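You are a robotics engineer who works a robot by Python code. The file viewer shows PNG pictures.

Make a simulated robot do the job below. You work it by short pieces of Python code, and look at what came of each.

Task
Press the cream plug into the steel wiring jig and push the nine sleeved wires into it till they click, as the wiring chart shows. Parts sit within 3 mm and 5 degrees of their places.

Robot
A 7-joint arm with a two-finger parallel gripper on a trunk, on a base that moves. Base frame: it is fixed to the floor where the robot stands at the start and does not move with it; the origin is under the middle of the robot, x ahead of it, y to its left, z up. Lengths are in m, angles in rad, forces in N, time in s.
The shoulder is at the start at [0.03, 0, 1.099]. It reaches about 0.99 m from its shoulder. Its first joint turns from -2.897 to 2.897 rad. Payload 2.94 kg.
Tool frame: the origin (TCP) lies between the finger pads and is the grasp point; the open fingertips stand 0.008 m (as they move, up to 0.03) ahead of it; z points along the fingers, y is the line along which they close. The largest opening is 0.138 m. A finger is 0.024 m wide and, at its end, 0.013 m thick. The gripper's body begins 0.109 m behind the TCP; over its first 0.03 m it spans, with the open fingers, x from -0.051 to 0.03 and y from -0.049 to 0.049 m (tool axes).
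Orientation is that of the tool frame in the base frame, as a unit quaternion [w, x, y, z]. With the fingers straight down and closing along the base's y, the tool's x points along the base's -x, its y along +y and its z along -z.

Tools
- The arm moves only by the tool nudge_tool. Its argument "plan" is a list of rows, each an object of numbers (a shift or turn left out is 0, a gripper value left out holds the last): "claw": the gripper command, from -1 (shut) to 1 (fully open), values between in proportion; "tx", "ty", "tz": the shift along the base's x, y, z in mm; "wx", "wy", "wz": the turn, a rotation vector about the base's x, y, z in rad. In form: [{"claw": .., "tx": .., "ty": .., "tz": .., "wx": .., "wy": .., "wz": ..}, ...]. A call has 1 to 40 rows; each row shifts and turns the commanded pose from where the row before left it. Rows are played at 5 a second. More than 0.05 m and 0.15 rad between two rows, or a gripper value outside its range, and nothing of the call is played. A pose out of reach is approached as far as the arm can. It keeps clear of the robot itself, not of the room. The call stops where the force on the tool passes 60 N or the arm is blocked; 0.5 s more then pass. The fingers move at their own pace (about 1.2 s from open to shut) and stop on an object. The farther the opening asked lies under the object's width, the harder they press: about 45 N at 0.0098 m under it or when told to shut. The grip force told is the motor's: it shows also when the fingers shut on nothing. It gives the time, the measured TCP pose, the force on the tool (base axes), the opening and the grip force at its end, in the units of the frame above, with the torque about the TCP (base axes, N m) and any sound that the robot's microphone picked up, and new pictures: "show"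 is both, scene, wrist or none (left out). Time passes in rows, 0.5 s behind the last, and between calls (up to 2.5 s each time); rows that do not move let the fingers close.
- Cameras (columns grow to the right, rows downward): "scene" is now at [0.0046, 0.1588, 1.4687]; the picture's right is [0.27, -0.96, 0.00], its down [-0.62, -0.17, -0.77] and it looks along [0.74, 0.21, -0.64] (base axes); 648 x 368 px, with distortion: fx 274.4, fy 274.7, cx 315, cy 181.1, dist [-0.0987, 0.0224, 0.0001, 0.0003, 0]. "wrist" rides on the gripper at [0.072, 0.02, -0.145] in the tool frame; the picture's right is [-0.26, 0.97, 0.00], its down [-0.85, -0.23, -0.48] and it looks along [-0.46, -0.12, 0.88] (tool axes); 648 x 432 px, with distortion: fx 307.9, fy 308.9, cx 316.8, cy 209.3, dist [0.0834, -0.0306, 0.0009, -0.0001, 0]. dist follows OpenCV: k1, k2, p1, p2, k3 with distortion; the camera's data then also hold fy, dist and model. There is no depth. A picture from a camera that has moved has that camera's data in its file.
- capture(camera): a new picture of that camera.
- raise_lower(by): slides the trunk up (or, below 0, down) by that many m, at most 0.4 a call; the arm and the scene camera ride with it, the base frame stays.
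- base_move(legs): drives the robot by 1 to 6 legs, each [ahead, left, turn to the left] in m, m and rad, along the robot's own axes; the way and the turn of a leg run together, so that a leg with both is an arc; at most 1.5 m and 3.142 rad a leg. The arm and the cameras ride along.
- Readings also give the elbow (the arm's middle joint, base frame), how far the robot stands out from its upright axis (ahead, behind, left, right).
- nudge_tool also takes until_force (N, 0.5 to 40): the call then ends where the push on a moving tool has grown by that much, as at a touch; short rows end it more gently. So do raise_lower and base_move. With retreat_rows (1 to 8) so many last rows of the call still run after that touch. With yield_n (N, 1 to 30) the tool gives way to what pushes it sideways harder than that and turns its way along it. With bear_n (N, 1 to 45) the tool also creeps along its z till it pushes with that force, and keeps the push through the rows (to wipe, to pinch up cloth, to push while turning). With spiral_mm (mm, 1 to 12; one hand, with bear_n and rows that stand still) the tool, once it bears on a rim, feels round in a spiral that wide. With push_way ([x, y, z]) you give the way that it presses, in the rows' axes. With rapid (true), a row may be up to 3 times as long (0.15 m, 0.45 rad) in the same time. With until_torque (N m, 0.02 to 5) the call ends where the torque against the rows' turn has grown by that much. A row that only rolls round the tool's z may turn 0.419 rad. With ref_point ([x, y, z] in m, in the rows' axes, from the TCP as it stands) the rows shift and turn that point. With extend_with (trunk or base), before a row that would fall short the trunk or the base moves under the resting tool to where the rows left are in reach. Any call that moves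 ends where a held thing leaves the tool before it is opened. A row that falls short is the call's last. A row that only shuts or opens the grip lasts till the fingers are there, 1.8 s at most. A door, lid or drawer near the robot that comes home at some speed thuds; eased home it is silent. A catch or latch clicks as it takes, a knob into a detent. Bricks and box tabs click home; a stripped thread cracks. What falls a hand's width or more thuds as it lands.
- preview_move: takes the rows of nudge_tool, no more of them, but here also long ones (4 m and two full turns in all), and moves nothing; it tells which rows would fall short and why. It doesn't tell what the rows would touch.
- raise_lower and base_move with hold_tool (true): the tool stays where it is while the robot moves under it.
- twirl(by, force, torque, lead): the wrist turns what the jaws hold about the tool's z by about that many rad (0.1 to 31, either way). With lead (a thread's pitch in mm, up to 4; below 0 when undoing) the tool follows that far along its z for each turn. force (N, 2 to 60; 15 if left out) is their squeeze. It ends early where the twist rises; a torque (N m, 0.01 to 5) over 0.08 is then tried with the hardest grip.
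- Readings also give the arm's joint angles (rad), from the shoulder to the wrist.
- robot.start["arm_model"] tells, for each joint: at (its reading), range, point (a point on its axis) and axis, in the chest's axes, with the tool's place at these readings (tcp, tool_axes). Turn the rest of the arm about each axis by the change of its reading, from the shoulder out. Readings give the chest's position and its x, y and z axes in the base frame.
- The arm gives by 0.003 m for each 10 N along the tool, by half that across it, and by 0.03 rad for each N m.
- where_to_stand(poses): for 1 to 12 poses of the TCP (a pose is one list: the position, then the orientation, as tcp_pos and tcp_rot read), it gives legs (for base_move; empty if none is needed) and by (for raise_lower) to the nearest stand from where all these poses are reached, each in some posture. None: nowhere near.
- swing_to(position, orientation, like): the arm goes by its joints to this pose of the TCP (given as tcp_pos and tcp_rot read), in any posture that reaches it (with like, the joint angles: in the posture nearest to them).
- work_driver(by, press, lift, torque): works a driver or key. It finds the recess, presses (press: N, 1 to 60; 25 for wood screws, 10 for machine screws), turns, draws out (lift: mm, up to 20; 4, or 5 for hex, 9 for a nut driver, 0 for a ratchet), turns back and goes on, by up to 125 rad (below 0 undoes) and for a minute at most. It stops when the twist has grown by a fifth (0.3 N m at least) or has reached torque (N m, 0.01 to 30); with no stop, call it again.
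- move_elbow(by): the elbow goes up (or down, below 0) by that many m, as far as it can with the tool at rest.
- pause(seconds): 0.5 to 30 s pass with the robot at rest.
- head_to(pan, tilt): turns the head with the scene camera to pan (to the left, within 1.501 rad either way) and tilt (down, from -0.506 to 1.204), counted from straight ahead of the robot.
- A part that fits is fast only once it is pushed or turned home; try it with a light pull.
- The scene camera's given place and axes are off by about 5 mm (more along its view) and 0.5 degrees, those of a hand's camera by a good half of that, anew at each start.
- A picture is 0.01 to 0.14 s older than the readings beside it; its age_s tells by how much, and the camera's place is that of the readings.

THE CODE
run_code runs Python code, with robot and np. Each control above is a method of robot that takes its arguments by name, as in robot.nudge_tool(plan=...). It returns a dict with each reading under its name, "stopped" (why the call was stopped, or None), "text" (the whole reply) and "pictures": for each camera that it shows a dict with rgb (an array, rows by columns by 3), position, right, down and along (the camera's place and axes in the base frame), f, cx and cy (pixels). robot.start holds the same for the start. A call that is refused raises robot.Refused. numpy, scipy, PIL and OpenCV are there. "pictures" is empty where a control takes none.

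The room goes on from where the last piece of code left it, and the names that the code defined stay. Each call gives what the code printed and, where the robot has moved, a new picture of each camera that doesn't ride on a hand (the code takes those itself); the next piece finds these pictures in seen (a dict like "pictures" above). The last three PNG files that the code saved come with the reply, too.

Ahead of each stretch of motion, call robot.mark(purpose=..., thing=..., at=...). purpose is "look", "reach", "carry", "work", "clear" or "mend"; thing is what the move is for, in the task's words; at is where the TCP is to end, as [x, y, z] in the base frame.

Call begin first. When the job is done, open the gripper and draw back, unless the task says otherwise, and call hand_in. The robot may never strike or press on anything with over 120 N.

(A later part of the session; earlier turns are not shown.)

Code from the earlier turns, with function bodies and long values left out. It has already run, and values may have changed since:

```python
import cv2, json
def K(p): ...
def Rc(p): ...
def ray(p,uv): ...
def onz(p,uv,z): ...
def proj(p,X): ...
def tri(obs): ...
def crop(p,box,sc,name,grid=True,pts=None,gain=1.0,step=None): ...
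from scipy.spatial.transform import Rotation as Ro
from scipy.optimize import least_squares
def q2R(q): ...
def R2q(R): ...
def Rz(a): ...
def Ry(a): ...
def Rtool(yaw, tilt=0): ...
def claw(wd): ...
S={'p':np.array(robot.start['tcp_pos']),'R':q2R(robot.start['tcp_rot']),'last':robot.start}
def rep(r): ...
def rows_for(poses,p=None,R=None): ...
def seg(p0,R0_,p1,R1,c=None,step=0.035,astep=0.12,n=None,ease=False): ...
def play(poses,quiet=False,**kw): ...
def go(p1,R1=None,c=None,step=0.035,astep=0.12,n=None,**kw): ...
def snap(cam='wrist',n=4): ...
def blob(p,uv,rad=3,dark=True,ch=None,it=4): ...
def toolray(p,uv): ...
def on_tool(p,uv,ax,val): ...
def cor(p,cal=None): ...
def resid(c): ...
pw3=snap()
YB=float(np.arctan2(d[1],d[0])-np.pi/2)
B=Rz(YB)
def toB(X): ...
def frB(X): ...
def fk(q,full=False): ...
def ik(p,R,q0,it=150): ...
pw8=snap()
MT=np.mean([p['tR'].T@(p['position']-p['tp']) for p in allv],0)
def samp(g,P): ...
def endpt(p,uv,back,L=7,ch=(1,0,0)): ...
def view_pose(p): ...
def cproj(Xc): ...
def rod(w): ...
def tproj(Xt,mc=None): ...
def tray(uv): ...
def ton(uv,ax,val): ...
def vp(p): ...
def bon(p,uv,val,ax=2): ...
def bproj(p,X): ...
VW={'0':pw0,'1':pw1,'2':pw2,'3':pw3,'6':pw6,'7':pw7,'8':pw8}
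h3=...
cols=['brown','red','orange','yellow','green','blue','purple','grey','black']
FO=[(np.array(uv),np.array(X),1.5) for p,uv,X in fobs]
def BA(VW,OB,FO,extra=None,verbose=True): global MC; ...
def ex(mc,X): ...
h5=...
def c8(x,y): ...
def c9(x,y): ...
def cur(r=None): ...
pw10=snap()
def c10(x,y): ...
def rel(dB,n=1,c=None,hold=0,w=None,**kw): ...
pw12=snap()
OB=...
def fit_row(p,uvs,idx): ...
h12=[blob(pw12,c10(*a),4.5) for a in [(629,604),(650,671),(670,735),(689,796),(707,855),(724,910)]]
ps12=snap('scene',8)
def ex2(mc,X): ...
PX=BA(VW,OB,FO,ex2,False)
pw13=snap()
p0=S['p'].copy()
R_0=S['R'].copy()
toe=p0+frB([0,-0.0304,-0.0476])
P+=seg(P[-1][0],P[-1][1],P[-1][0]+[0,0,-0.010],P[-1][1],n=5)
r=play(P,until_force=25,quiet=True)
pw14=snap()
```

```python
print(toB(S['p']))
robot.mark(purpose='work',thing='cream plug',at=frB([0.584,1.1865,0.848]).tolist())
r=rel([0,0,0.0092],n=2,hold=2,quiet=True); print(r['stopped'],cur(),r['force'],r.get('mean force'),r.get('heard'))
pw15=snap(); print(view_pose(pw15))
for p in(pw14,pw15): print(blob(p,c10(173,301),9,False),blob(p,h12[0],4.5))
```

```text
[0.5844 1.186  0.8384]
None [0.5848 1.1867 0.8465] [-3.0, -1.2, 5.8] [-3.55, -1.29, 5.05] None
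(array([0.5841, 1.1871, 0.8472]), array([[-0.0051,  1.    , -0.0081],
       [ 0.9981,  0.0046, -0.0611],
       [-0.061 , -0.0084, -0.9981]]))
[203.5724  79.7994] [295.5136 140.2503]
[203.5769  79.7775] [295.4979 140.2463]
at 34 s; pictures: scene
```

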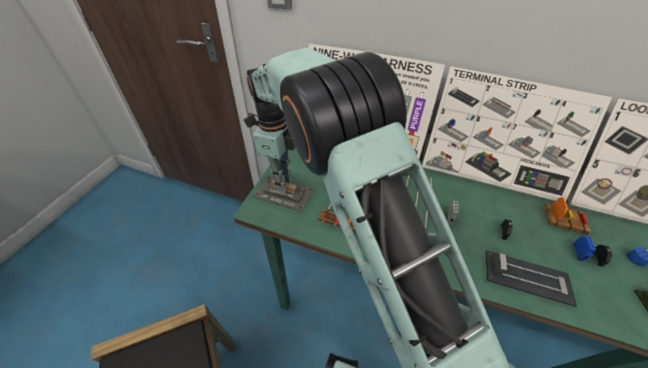

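```python
r=rel([-0.0003,-0.0002,0.0035],n=1,hold=2,quiet=True); print(r['stopped'],cur(),r['force'],r.get('mean force'),r.get('heard'),r['chest position'])
pw15=snap(); print(view_pose(pw15))
for p in(pw14,pw15): print(blob(p,c10(173,301),9,False),blob(p,h12[0],4.5))
```

```text
None [0.5848 1.1867 0.8465] [-1.7, 1.6, -2.3] [-2.04, 0.05, -1.19] None [0.4086, 0.6525, 1.0183]
(array([0.5841, 1.1871, 0.8472]), array([[-0.0051,  1.    , -0.0084],
       [ 0.9981,  0.0046, -0.0609],
       [-0.0609, -0.0087, -0.9981]]))
[203.5724  79.7994] [295.5136 140.2503]
[203.5874  79.7732] [295.4954 140.2456]
at 34 s; pictures: scene
```

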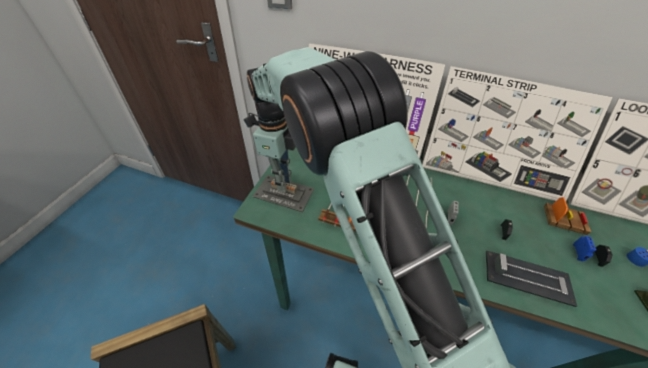

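```python
from scipy.interpolate import PchipInterpolator
def RT(yaw,tilt): return Rtool(YB+np.radians(yaw),np.radians(tilt))
def path(keys,n,c=None):
    # keys: (s, u,v,z, yaw,tilt) in the bench frame; first key is the present pose
    k=np.array(keys,float);f=PchipInterpolator(k[:,0],k[:,1:]);out=[]
    w0=Ro.from_matrix(S['R']@RT(*k[0,4:]).T).as_rotvec()
    for i in range(1,n+1):
        x=f(k[0,0]+(k[-1,0]-k[0,0])*i/n);out.append((frB(x[:3]),rod(w0*(1-i/n))@RT(x[3],x[4]),c))
    return out
def lim(P):
    rr=rows_for(P);return max(np.linalg.norm([r['tx'],r['ty'],r['tz']]) for r in rr),max(np.linalg.norm([r['wx'],r['wy'],r['wz']]) for r in rr)
def fitpath(keys,c=None,n0=6):
    for n in range(n0,41):
        P=path(keys,n,c);a,b=lim(P)
        if a<45 and b<0.147: return P
    raise Exception('too long')
def brief(r): print(r['stopped'],'t',r['t'],'tcp',cur(r),'cmd',toB(S['p']),'F',toB(r.get('mean force',r['force'])),'w',r['gripper_width'],r['gripper_force'],'heard',r.get('heard'),r['joint angles'])
robot.mark(purpose='clear',thing='cream plug',at=frB([0.584,1.186,0.88]).tolist())
r=play([(S['p'],S['R'],claw(0.028)),(S['p']+[0,0,0.008],S['R']),(S['p']+[0,0,0.03],S['R'])],quiet=True);brief(r)
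pw16=snap()
c0=toB(S['p'])
P=fitpath([(0,*c0,-90,0),(.5,.57,1.10,.90,-45,-22),(1,.560,1.0163,.858,0,-45)],claw(0.018));print(len(P))
pv=robot.preview_move(plan=rows_for(P));print(pv['text'])
crop(pw16,(170,20,410,280),5,'a.png',gain=1.3)
```

```text
None t 35.6 tcp [0.5848 1.1869 0.8789] cmd [0.5841 1.1858 0.8811] F [-0.7776 -0.213   0.2   ] w 0.0277 0.1 heard None [-0.897, 0.796, -0.178, 1.162, 0.094, 1.243, 2.307]
13
every row is in reach
at 36 s; pictures: scene, a.png
```

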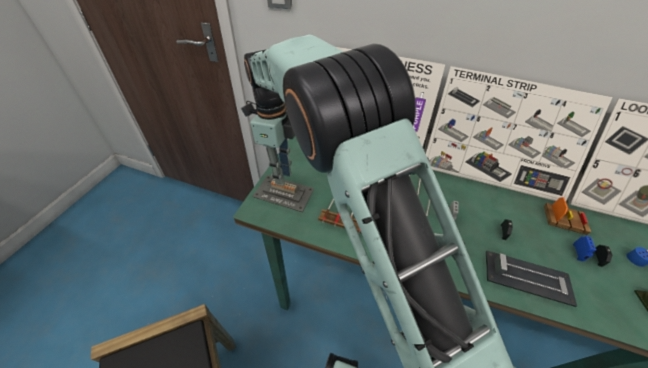

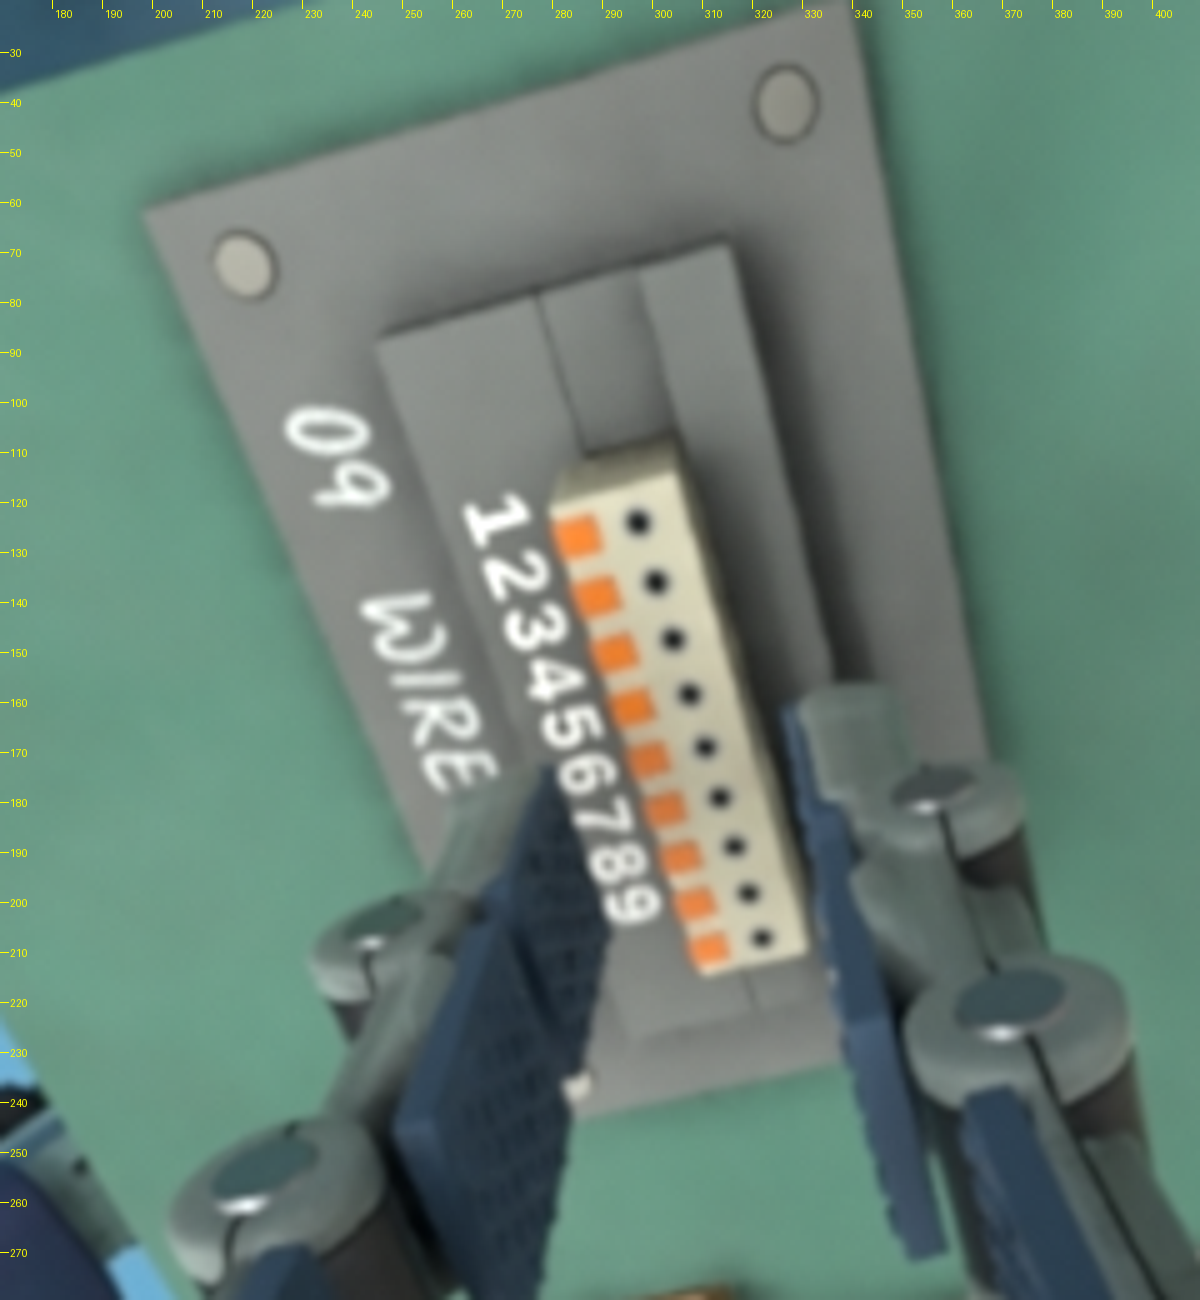

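```python
robot.mark(purpose='reach',thing='red wire',at=frB([.555,1.0163,.835]).tolist())
r=play(P,quiet=True);brief(r)
pw17=snap();print(view_pose(pw17),Ro.from_matrix(view_pose(pw17)[1]@(B.T@RT(0,-45)).T).as_rotvec())
h16=[blob(pw16,c10(*a),4) for a in [(637,523),(655,582),(672,640),(689,694),(705,747),(720,797),(735,846),(749,893),(762,938)]]
print(fit_row(pw16,h16,range(9)))
crop(pw17,(0,0,648,432),2,'a.png',pts=bproj(pw17,[PX['tip_'+c] for c in cols]))
crop(pw17,(230,80,400,260),7,'b.png',gain=1.3)
```

```text
None t 38.6 tcp [0.5603 1.0163 0.8571] cmd [0.56   1.0163 0.858 ] F [-0.006   0.5385  0.2   ] w 0.0176 0.1 heard None [-0.279, 1.016, 0.253, 1.059, 0.129, 1.784, 0.478]
(array([0.5599, 1.0164, 0.8563]), array([[-0.7116, -0.001 , -0.7025],
       [ 0.0003,  1.    , -0.0017],
       [ 0.7025, -0.0014, -0.7116]])) [-0.0014 -0.0064  0.001 ]
(array([ 0.5859,  1.1858,  0.8302, -0.0036, -0.0033]), np.float64(0.029731615709079607), array([0.0001, 0.0002, 0.0005, 0.001 , 0.0065]))
at 39 s; pictures: scene, a.png, b.png
```

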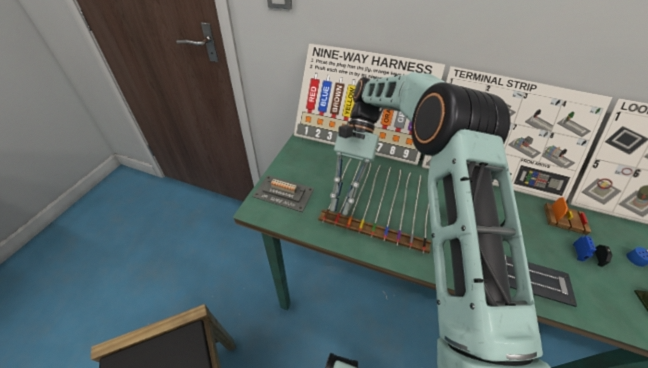

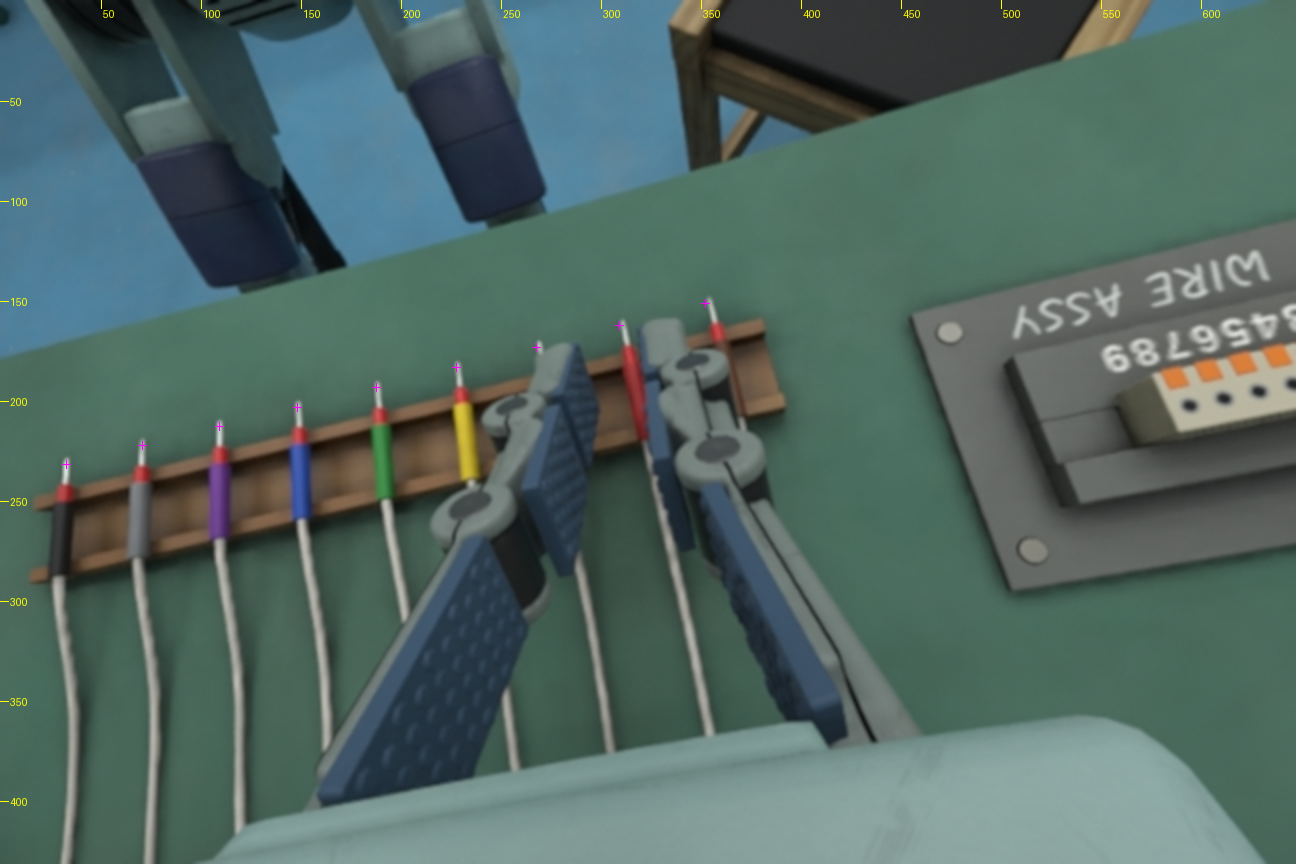

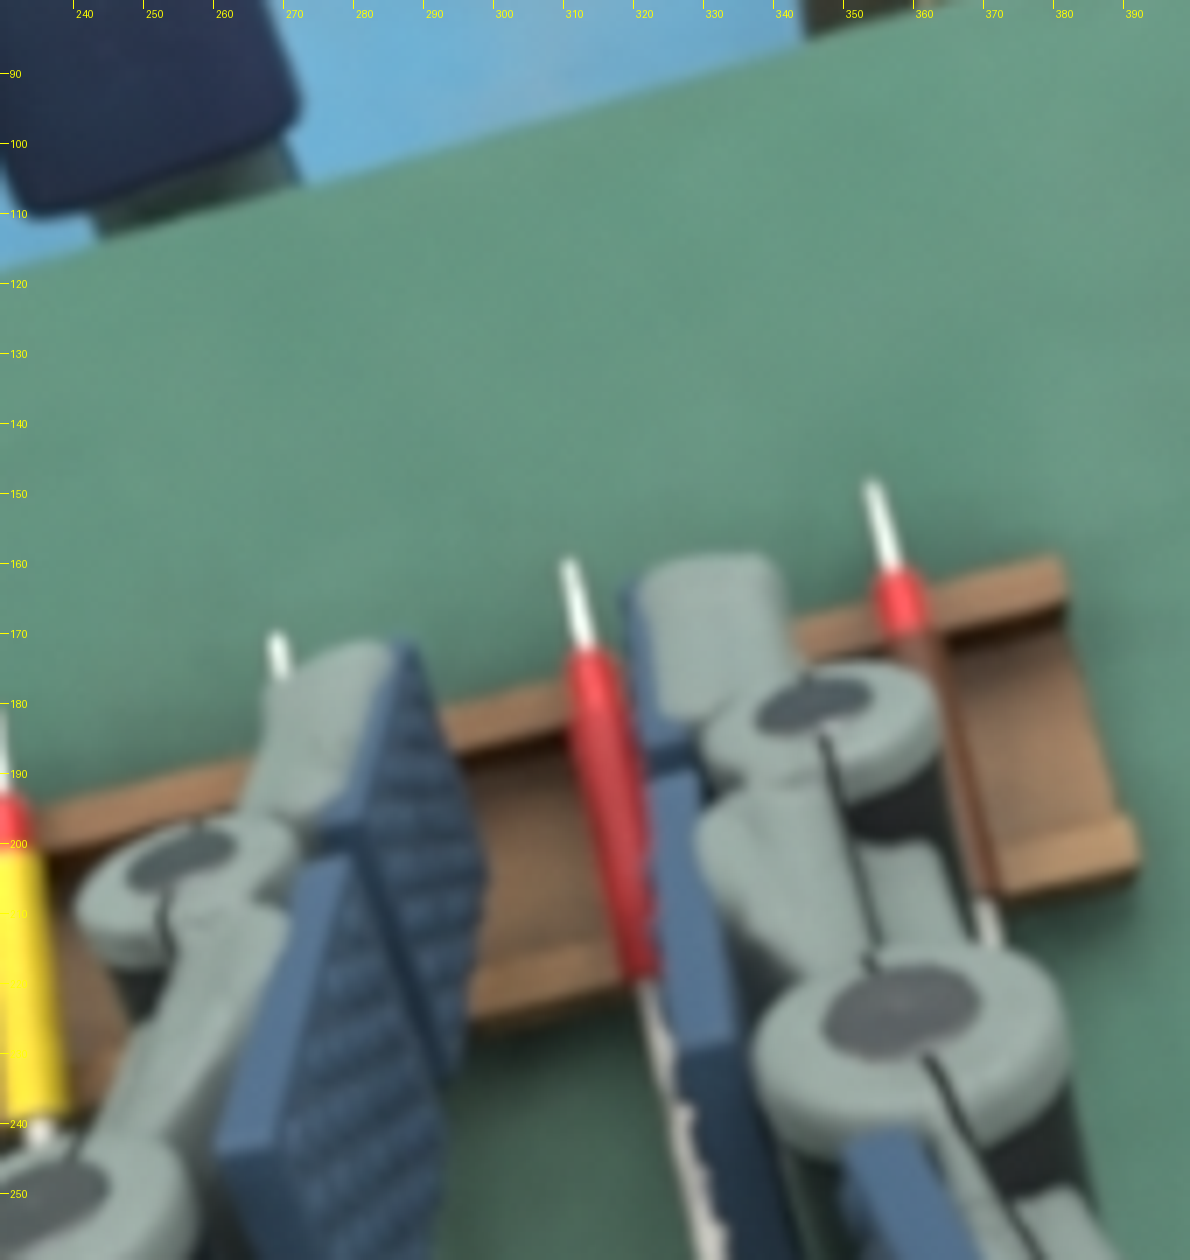

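```python
VW['16']=pw16;VW['17']=pw17;VW['15']=pw15
for n,a in [('j_s1',(244,265)),('j_s2',(785,103)),('j_c1',(139,211)),('j_b1',(374,342)),('j_b2',(730,242)),('j_0',(324,430))]: OB+=[('16',n,c10(*a),.4)]
for n,a in [('j_s1',(173,301)),('j_s2',(801,115)),('j_c1',(50,238)),('j_b1',(321,396)),('j_b2',(737,278)),('j_0',(271,490))]: OB+=[('15',n,c10(*a),.4)]
for i in range(9): OB.append(('16','h%d'%i,h16[i],.15))
for i in range(6): OB.append(('15','h%d'%i,blob(pw15,h12[i],4.5),.15))
for i,uv in [(8,(594.5,202)),(7,(611.5,198.5)),(6,(629,195))]: OB.append(('17','h%d'%i,blob(pw17,uv,6),.3))
OB+=[('17','j_s4',np.array([516,274.7]),.5),('8','j_s4',c8(921,1159),.4),('17','j_c3',np.array([505.5,295]),.6)]
for c in cols:
    uv=bproj(pw17,PX['tip_'+c])[0]+[-.2,-2.5]; bk=bproj(pw17,PX['tip_'+c]+[.01,0,0])[0]
    OB.append(('17','tip_'+c,endpt(pw17,uv,bk,8 if c!='orange' else 4),.3))
for c in cols[3:]:
    X=np.array([.558,PX['tip_'+c][1],.811]);uv=bproj(pw17,X)[0]+[0,-2]; bk=bproj(pw17,X+[.01,0,0])[0]
    if c!='yellow':
        e=endpt(pw17,uv,bk,8,ch=(.3,.4,.3));OB.append(('17','rear_'+c,e,.6));print(c,uv,e)
OB+=[('7','rear_blue',np.array([272.7,112.8]),.7),('7','rear_purple',np.array([246.7,138]),.7)]
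def ex3(mc,X): return np.r_[ex(mc,X),(X['j_s1'][2]-X['j_s2'][2])/.0002,(X['j_s4'][2]-X['j_s2'][2])/.0002,[(X['tip_'+c][2]-X['tip_green'][2])/.0003 for c in cols],[(X['h%d'%i][2]-X['h4'][2])/.0001 for i in range(9)],[(np.linalg.norm(X['h%d'%i]-X['h0'])-i*.00762)/.00005 for i in range(1,9)]]
PX=BA(VW,OB,FO,ex3)
for k,v in PX.items():
    if k[0] in 'jhr' or k[:3]=='tip': print(k,v)
print(pw17['pose'])
def c17(x,y): return np.array([230+x/7-.5,80+y/7-.5])
for nm,a,z in [('front rail front',(1058,555),.809),('front rail back',(1066,598),.809),('rear rail front',(1135,850),.808),('rear rail back',(1142,868),.808),('collar front',(893,572),.811),('collar back',(910,635),.811),('sleeve rear',(643,980),.811)]: print(nm,bon(pw17,c17(*a),z))
print([ton(c17(*a),1,-.0088) for a in[(412,643),(492,878)]],[ton(c17(*a),2,.03) for a in[(412,643),(492,878),(618,590)]])
crop(pw17,(10,180,210,310),7,'a.png',gain=1.3)
```

```text
green [191.2728 250.1342] [191.9583 249.0712]
Traceback (most recent call last):
  File "code34", line 15, in <module>
    e=endpt(pw17,uv,bk,8,ch=(.3,.4,.3));OB.append(('17','rear_'+c,e,.6));print(c,uv,e)
  File "code19", line 15, in endpt
    s0=np.interp(lv,pr[i-1:i+1],s[i-1:i+1])
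ValueError: array of sample points is empty
at 39 s; pictures: none, as the robot has not moved
```

```python
OB=[o for o in OB if not(o[0]=='17' and o[1].startswith('rear'))]
OB.append(('17','rear_yellow',np.array([235,239.3]),.6))
def ex3(mc,X): return np.r_[ex(mc,X),(X['j_s1'][2]-X['j_s2'][2])/.0002,(X['j_s4'][2]-X['j_s2'][2])/.0002,[(X['tip_'+c][2]-X['tip_green'][2])/.0003 for c in cols],[(X['h%d'%i][2]-X['h4'][2])/.0001 for i in range(9)],[(np.linalg.norm(X['h%d'%i]-X['h0'])-i*.00762)/.00005 for i in range(1,9)]]
PX=BA(VW,OB,FO,ex3)
for k,v in PX.items():
    if k[0] in 'jhr' or k[:3]=='tip': print(k,v)
print(pw17['pose'])
def c17(x,y): return np.array([230+x/7-.5,80+y/7-.5])
for nm,a,z in [('front rail front',(1058,555),.809),('front rail back',(1066,598),.809),('rear rail front',(1135,850),.808),('rear rail back',(1142,868),.808),('collar front',(893,572),.811),('collar back',(910,635),.811),('sleeve rear',(643,980),.811)]: print(nm,bon(pw17,c17(*a),z))
print([ton(c17(*a),1,-.0088) for a in[(412,643),(492,878)]],[ton(c17(*a),2,.03) for a in[(412,643),(492,878),(618,590)]])
for v,n,uv,s in OB:
    if n in PX:
        e=bproj(VW[v],PX[n])[0]-uv
        if np.abs(e).max()>max(1.5*s,.5): print(v,n,e)
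crop(pw17,(10,180,210,310),7,'a.png',gain=1.3)
```

```text
MC [-0.0548  3.148   2.2532 -3.4619 -1.7752 -6.0355] sd [0.5644 0.451  0.7276 1.8594 1.8887 1.6807] rms 0.3944999482136682 1.8914378135436394
[[ 0.2 -0.2  0.1 -0.  -0.2 -0.4]
 [ 0.2  0.6  0.2  0.1 -0.1  0. ]
 [-0.2  0.  -0.3  0.   0.1  0.1]
 [-0.2 -0.4  0.  -0.  -0.  -0.1]
 [-0.1  0.7 -0.5  0.5  0.4 -0.2]
 [-0.6 -0.1  0.5 -0.1  0.3 -0.1]
 [-0.1  0.5 -0.4 -0.1  0.2  0.4]
 [ 0.1 -0.3  0.5 -0.3 -0.2  0.1]
 [ 0.3  0.1 -0.1  0.  -0.2 -0.4]
 [ 0.5  0.   0.3 -0.1 -0.1 -0.5]
 [-0.5  0.3 -0.3  0.1  0.1  0.2]
 [ 0.7 -0.5 -0.3  0.5 -0.2  0.9]
 [-0.4 -0.6  0.3  0.   0.1  0.1]]
h0 [0.5852 1.2169 0.8309]
h1 [0.5852 1.2093 0.8309]
h2 [0.5853 1.2017 0.8309]
h3 [0.5853 1.194  0.8309]
h4 [0.5853 1.1864 0.8309]
h5 [0.5853 1.1788 0.8309]
h6 [0.5854 1.1712 0.8309]
h7 [0.5854 1.1635 0.8309]
h8 [0.5854 1.1559 0.8309]
j_0 [0.5448 1.2313 0.8035]
j_b1 [0.5574 1.2412 0.8127]
j_b2 [0.6031 1.2414 0.8146]
j_c1 [0.5335 1.261  0.8041]
j_c3 [0.6232 1.1118 0.8023]
j_o1 [0.5787 1.2216 0.8121]
j_o2 [0.591  1.2219 0.8128]
j_s1 [0.543  1.2525 0.8036]
j_s2 [0.6131 1.2527 0.8036]
j_s4 [0.6133 1.1205 0.8036]
rear_green [0.5576 0.924  0.8116]
rear_orange [0.5573 0.986  0.8116]
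rear_yellow [0.5575 0.9551 0.8118]
tip_black [0.5139 0.7994 0.8117]
tip_blue [0.5137 0.8928 0.8117]
tip_brown [0.5135 1.0481 0.8117]
tip_green [0.5137 0.924  0.8117]
tip_grey [0.5138 0.8306 0.8117]
tip_orange [0.5135 0.986  0.8117]
tip_purple [0.5138 0.8617 0.8117]
tip_red [0.5135 1.0171 0.8117]
tip_yellow [0.5135 0.955  0.8117]
(array([0.5606, 1.0159, 0.8559]), array([[-0.7118, -0.0018, -0.7024],
       [-0.0006,  1.    , -0.002 ],
       [ 0.7024, -0.001 , -0.7118]]))
front rail front [0.5245 1.064  0.809 ]
front rail back [0.5291 1.0637 0.809 ]
rear rail front [0.5549 1.0639 0.808 ]
rear rail back [0.5568 1.064  0.808 ]
collar front [0.5229 1.0482 0.811 ]
collar back [0.5297 1.0483 0.811 ]
sleeve rear [0.5574 1.0162 0.811 ]
[array([ 0.0126, -0.0088,  0.0243]), array([-0.0107, -0.0088,  0.0254])] [array([ 0.0105, -0.0099,  0.03  ]), array([-0.013 , -0.0097,  0.03  ]), array([0.0106, 0.0084, 0.03  ])]
10 j_0 [ 0.0065 -0.7566]
at 39 s; pictures: a.png
```

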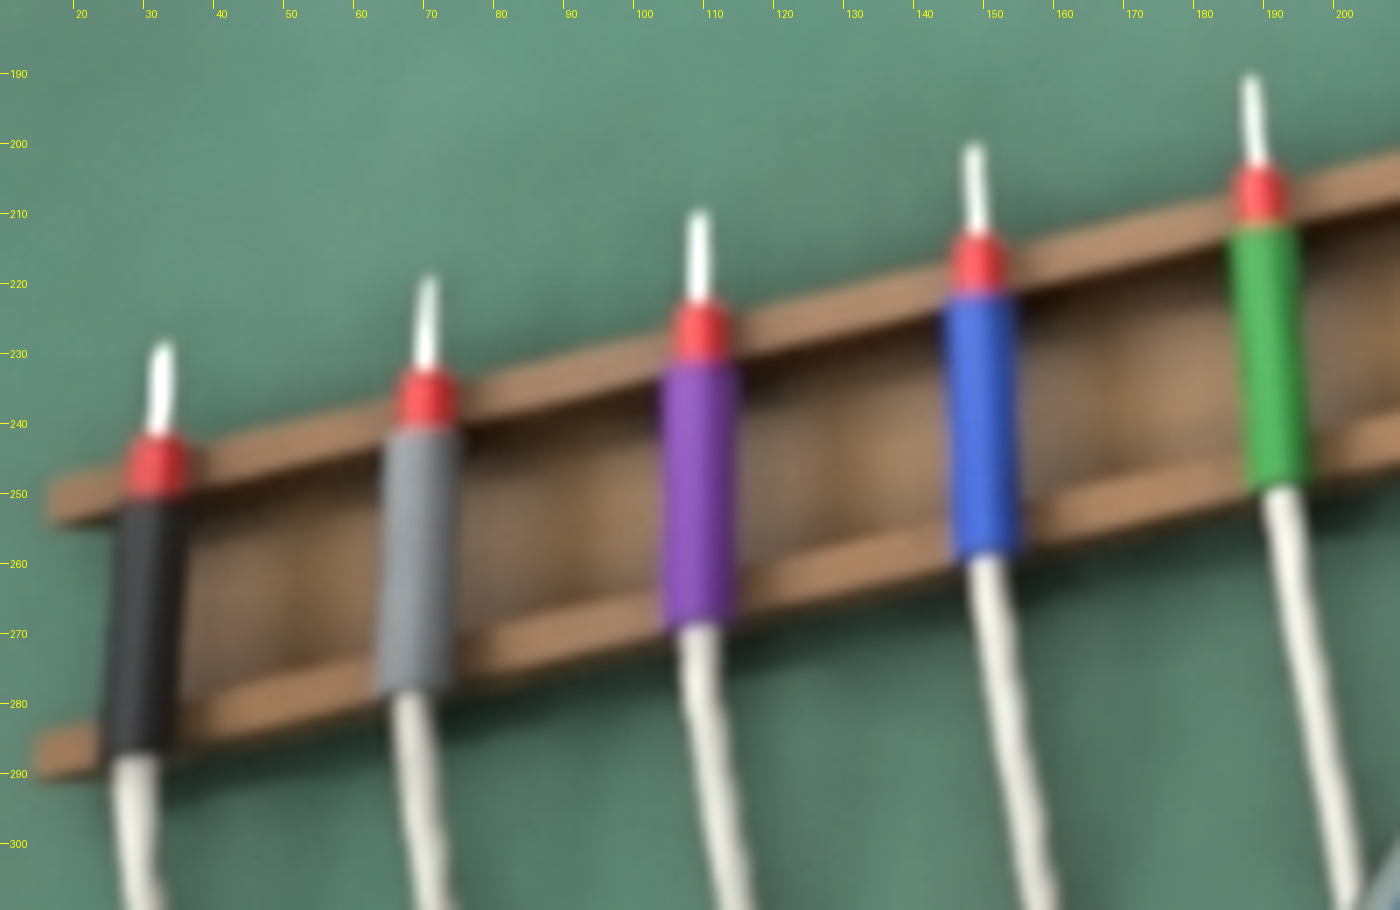

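```python
left=list(cols); filled=[]
PX['j_s3']=bon(pw17,blob(pw17,(474.5,165.5),9,False),.8036); print(PX['j_s3'])
MASK=np.zeros((432,648),np.uint8)
cv2.fillPoly(MASK,[np.array([(262,170),(296,164),(303,210),(292,290),(268,320),(240,390),(152,404),(155,380),(212,270),(212,245),(236,200)]),np.array([(312,155),(345,153),(368,175),(388,225),(395,262),(465,370),(412,376),(330,280)]),np.array([(100,432),(120,406),(410,356),(560,352),(640,432)])],1)
def free(uv,m=8):
    u,v=np.round(uv).astype(int); return m<=u<648-m and m<=v<432-m and not MASK[v-3:v+4,u-3:u+4].any()
def locate(p,feats,manual=(),show=True):
    t0,R0_=view_pose(p);p['pose']=(t0,R0_)
    for it,tol in enumerate((4,1.2)):
        ob=list(manual)
        for n in feats:
            X=PX[n];uv=bproj(p,X)[0]
            if not free(uv): continue
            try:
                dist=np.linalg.norm((X-t0)@R0_-MT)
                if n[:3]=='tip':
                    bk=bproj(p,X+[.007,0,0])[0]
                    if not free(bk): continue
                    e=endpt(p,uv,bk,8);s=.25
                elif n[0]=='h': e=blob(p,uv,.0026*308/dist);s=.15
                else: e=blob(p,uv,.0055*308/dist,False);s=.4
            except Exception: continue
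            if np.linalg.norm(e-uv)<tol: ob.append((n,e,s))
        if not ob: print('no features');return p['pose']
        Xs=np.array([PX[o[0]] for o in ob]);U=np.array([o[1] for o in ob]);sg=np.array([o[2] for o in ob])
        so=least_squares(lambda x:np.r_[x[:3]/.0005,x[3:]/.001,((tproj((Xs-t0-x[:3])@(rod(x[3:])@R0_))-U)/sg[:,None]).ravel()],np.zeros(6),x_scale=1e-3,loss='soft_l1',f_scale=2)
        p['pose']=(t0+so.x[:3],rod(so.x[3:])@R0_)
    p['ob']=ob
    if show: print('pose',p['pose'][0],'d',np.round(so.x*1000,1),'n',len(ob),'rms px',round(float(np.sqrt(((bproj(p,Xs)-U)**2).mean())),2))
    return p['pose']
def rackfeats(excl=None): return ['tip_'+c for c in left if c!=excl]+['h%d'%i for i in range(9) if i>len(filled)]+['j_s3']
def roterr(p,Rb): return Ro.from_matrix(vp(p)[1]@(B.T@Rb).T).as_rotvec()
RG=RT(0,-45)
robot.mark(purpose='reach',thing='red wire',at=frB([.553,1.0171,.8352]).tolist())
g=frB([.5526,1.0173,.8368])
r=play([(g+frB([.001,0,.008]),RG),(g,RG),(g,RG)],quiet=True);brief(r)
pa=snap();locate(pa,rackfeats());print(roterr(pa,RG))
crop(pa,(230,100,400,260),7,'a.png',gain=1.3)
```

```text
[0.543  1.1206 0.8036]
None t 39.4 tcp [0.5528 1.0184 0.8328] cmd [0.5526 1.0173 0.8368] F [-0.1909  0.4621 -0.6   ] w 0.0176 0.1 heard None [-0.284, 1.033, 0.25, 1.098, 0.127, 1.73, 0.471]
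pose [0.5534 1.0177 0.833 ] d [-0.1 -0.7 -0.2 -0.7  0.   0.2] n 9 rms px 0.14
[-0.0031 -0.0052  0.0022]
at 39 s; pictures: scene, a.png
```

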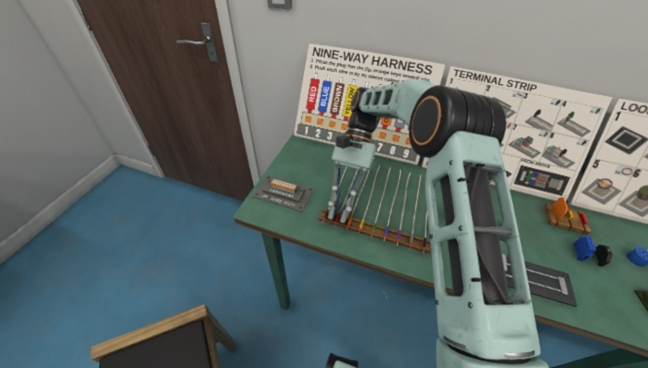

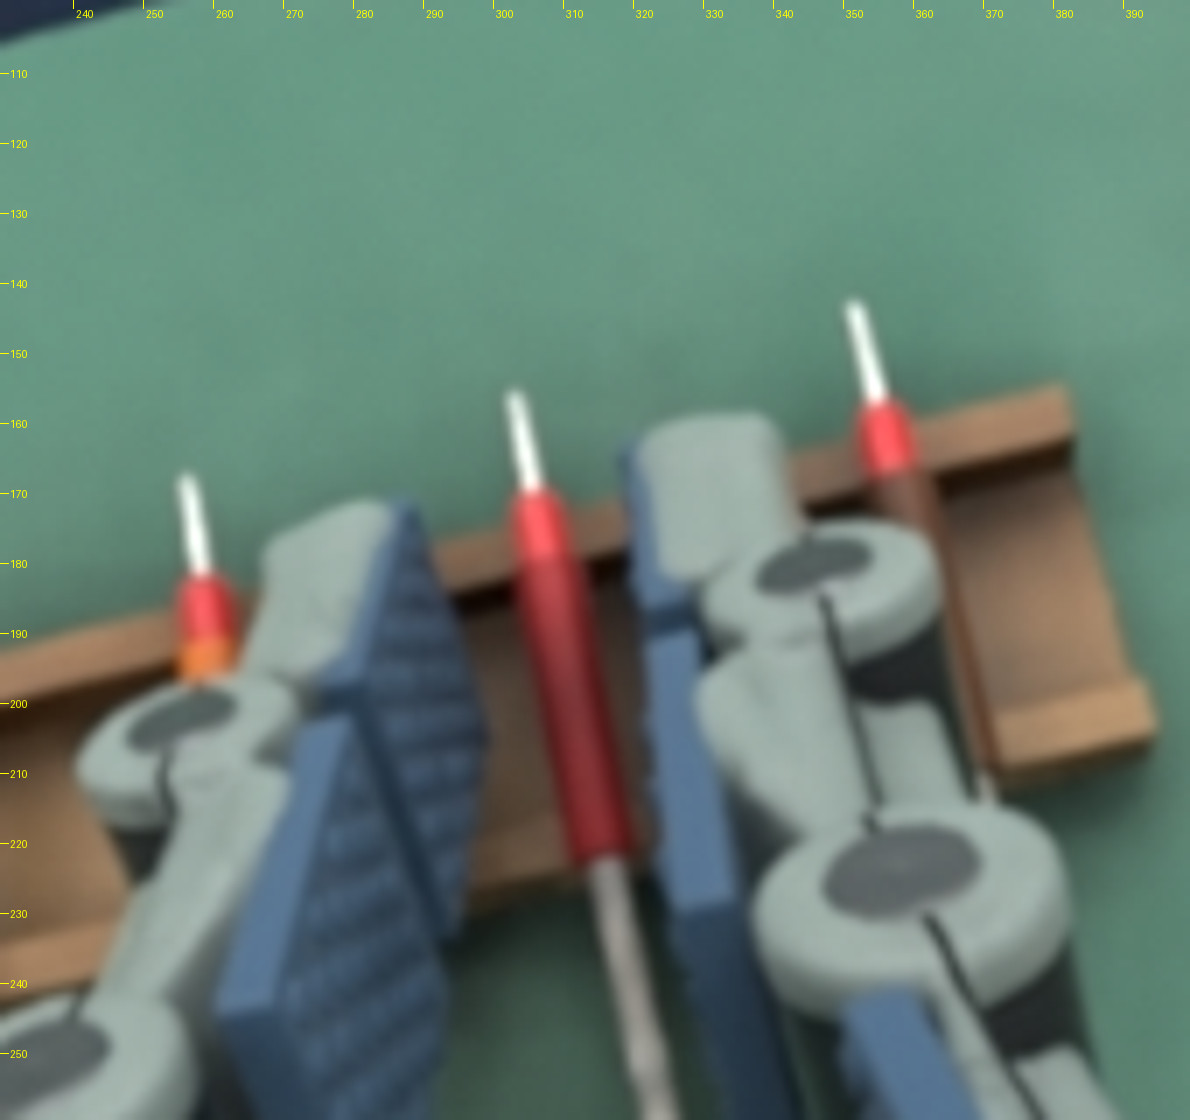

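```python
g=S['p']+frB([0,-.0003,.0012])
r=play([(g,RG),(g,RG),(g,RG,-1)],quiet=True);brief(r);print(r['chest position'])
pb=snap();locate(pb,rackfeats('red'));print(roterr(pb,RG))
tip=endpt(pb,(303,155.3),(305.5,168),9);print(tip,bon(pb,tip,.8117),ton(tip,1,0))
t,R=pb['pose'];print('tip in tool',(bon(pb,tip,.8117)-t)@R)
crop(pb,(230,100,400,260),7,'a.png',gain=1.3)
```

```text
None t 40.7 tcp [0.5528 1.0187 0.8354] cmd [0.5526 1.017  0.838 ] F [ 0.0115 -0.0277 -0.08  ] w 0.0062 43.7 heard None [-0.284, 1.025, 0.251, 1.103, 0.129, 1.728, 0.473]
[0.4079, 0.654, 1.0194]
pose [0.5527 1.0176 0.8353] d [ 0.3 -0.8  0.2 -0.5  0.2 -0.4] n 7 rms px 0.14
[-0.0018 -0.0085  0.001 ]
[304.5646 157.8034] [0.5134 1.0175 0.8117] [0.0114 0.     0.0445]
tip in tool [0.0115 0.     0.0444]
at 41 s; pictures: scene, a.png
```

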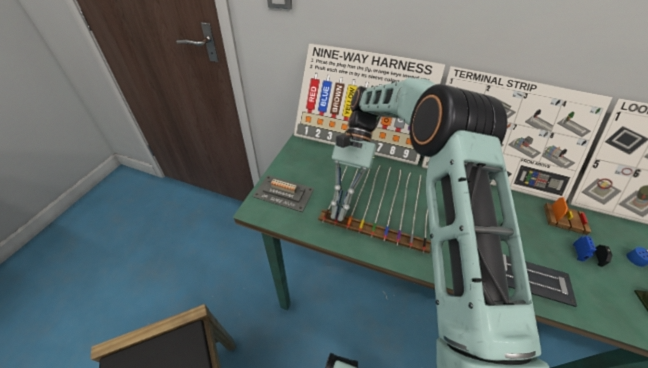

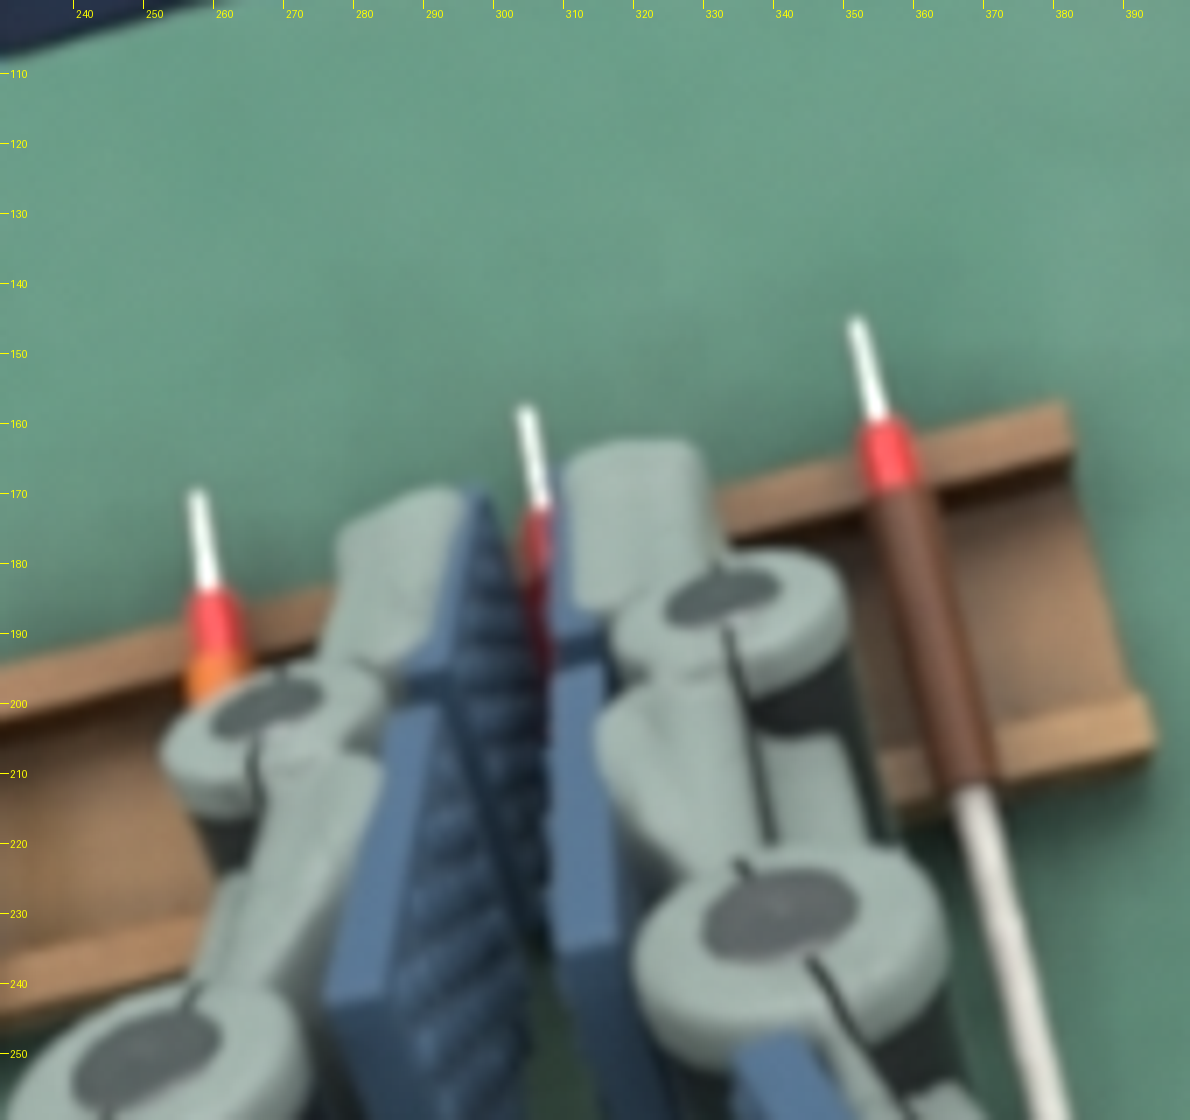

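```python
TIP=(bon(pb,tip,.8117)-t)@R; AXT=np.array([-1.,0,0])@R; tip0=tip; print(TIP,AXT)
left.remove('red')
robot.mark(purpose='carry',thing='red wire',at=frB([.585,1.193,.876]).tolist())
c0=toB(S['p'])
P=fitpath([(0,*c0,0,-45),(.15,.556,1.017,.86,0,-42),(.6,.58,1.03,.96,8,-20),(1,.60,1.10,1.02,22,0)]);print(len(P))
r=play(P,quiet=True);brief(r)
pc=snap();print(endpt(pc,tip,tip+[2,12],9))
sc=snap('scene')
crop(pc,(0,0,648,432),2,'a.png')
crop(sc,(220,40,500,280),5,'b.png')
```

```text
[0.0115 0.     0.0444] [0.7131 0.001  0.7011]
8
None t 42.8 tcp [0.5986 1.103  1.0182] cmd [0.6  1.1  1.02] F [ 0.7514 -0.7716 -0.3   ] w 0.0062 43.3 heard None [-0.482, 0.527, 0.286, 1.227, -0.154, 1.401, 0.375]
[304.7405 158.1934]
at 45 s; pictures: scene, a.png, b.png
```

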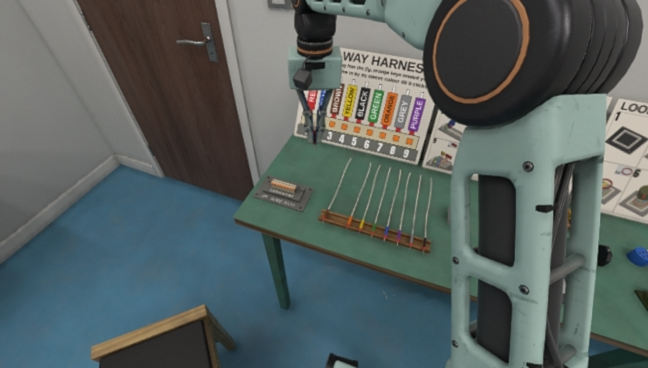

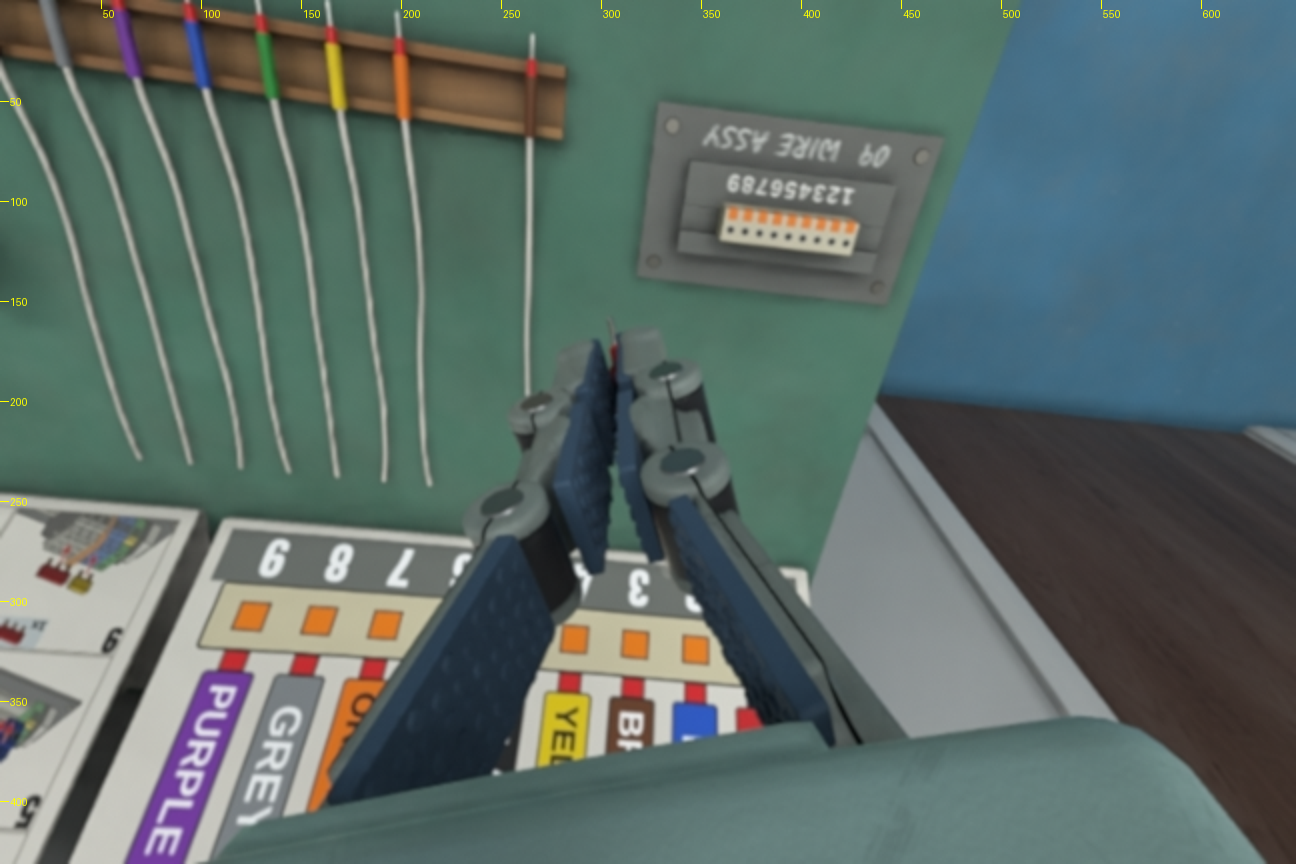

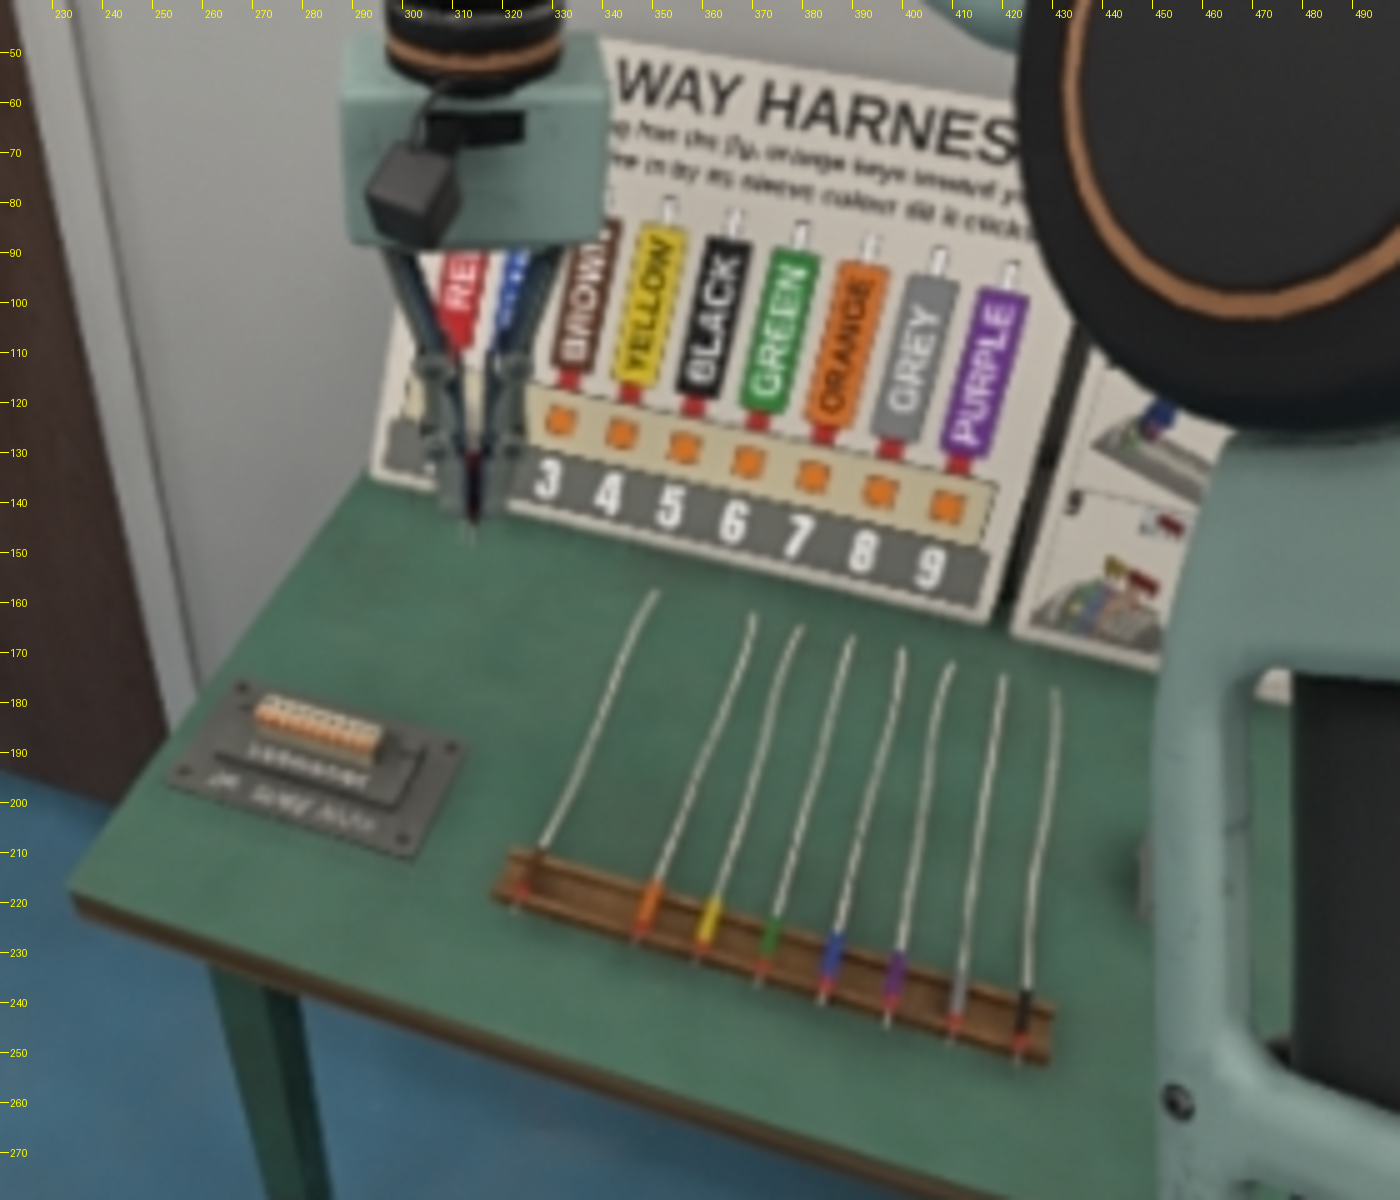

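```python
tl=np.degrees(np.arctan2(AXT[0],AXT[2]));RI=RT(90,tl)
hov=PX['h0']+[0,0,.008]-B.T@RI@TIP;print(hov,tl)
c0=toB(S['p'])
P=fitpath([(0,*c0,22,0),(.75,hov[0],hov[1]-.006,hov[2]+.02,85,tl-2),(1,*hov,90,tl)]);P+=[P[-1]]*2;print(len(P))
pv=robot.preview_move(plan=rows_for(P));print(pv['text'])
if 'every row' in pv['text']:
    r=play(P,quiet=True);brief(r);print(r['chest position'])
    pd=snap();print(view_pose(pd),roterr(pd,RI))
    crop(pd,(0,0,648,432),2,'a.png')
    crop(pd,(255,90,355,190),12,'b.png',gain=1.3,pts=np.r_[bproj(pd,[PX['h%d'%i] for i in range(9)]),tproj(TIP)])
    sc=snap('scene');crop(sc,(200,40,440,250),5,'c.png')
```

```text
[0.5852 1.1933 0.8782] 45.484637487678675
21
every row is in reach
None t 49.4 tcp [0.5855 1.1935 0.8759] cmd [0.5852 1.1933 0.8782] F [ 0.0414 -0.0478  0.08  ] w 0.0062 43.2 heard None [0.215, 0.862, 1.011, 1.819, 0.007, 0.353, -1.134]
[0.4079, 0.654, 1.0194]
(array([0.586 , 1.1941, 0.8757]), array([[-0.0003, -1.    ,  0.0072],
       [-0.6982,  0.0054,  0.7159],
       [-0.7159, -0.0048, -0.6982]])) [ 0.004  -0.0048 -0.0053]
at 50 s; pictures: scene, a.png, b.png, c.png
```

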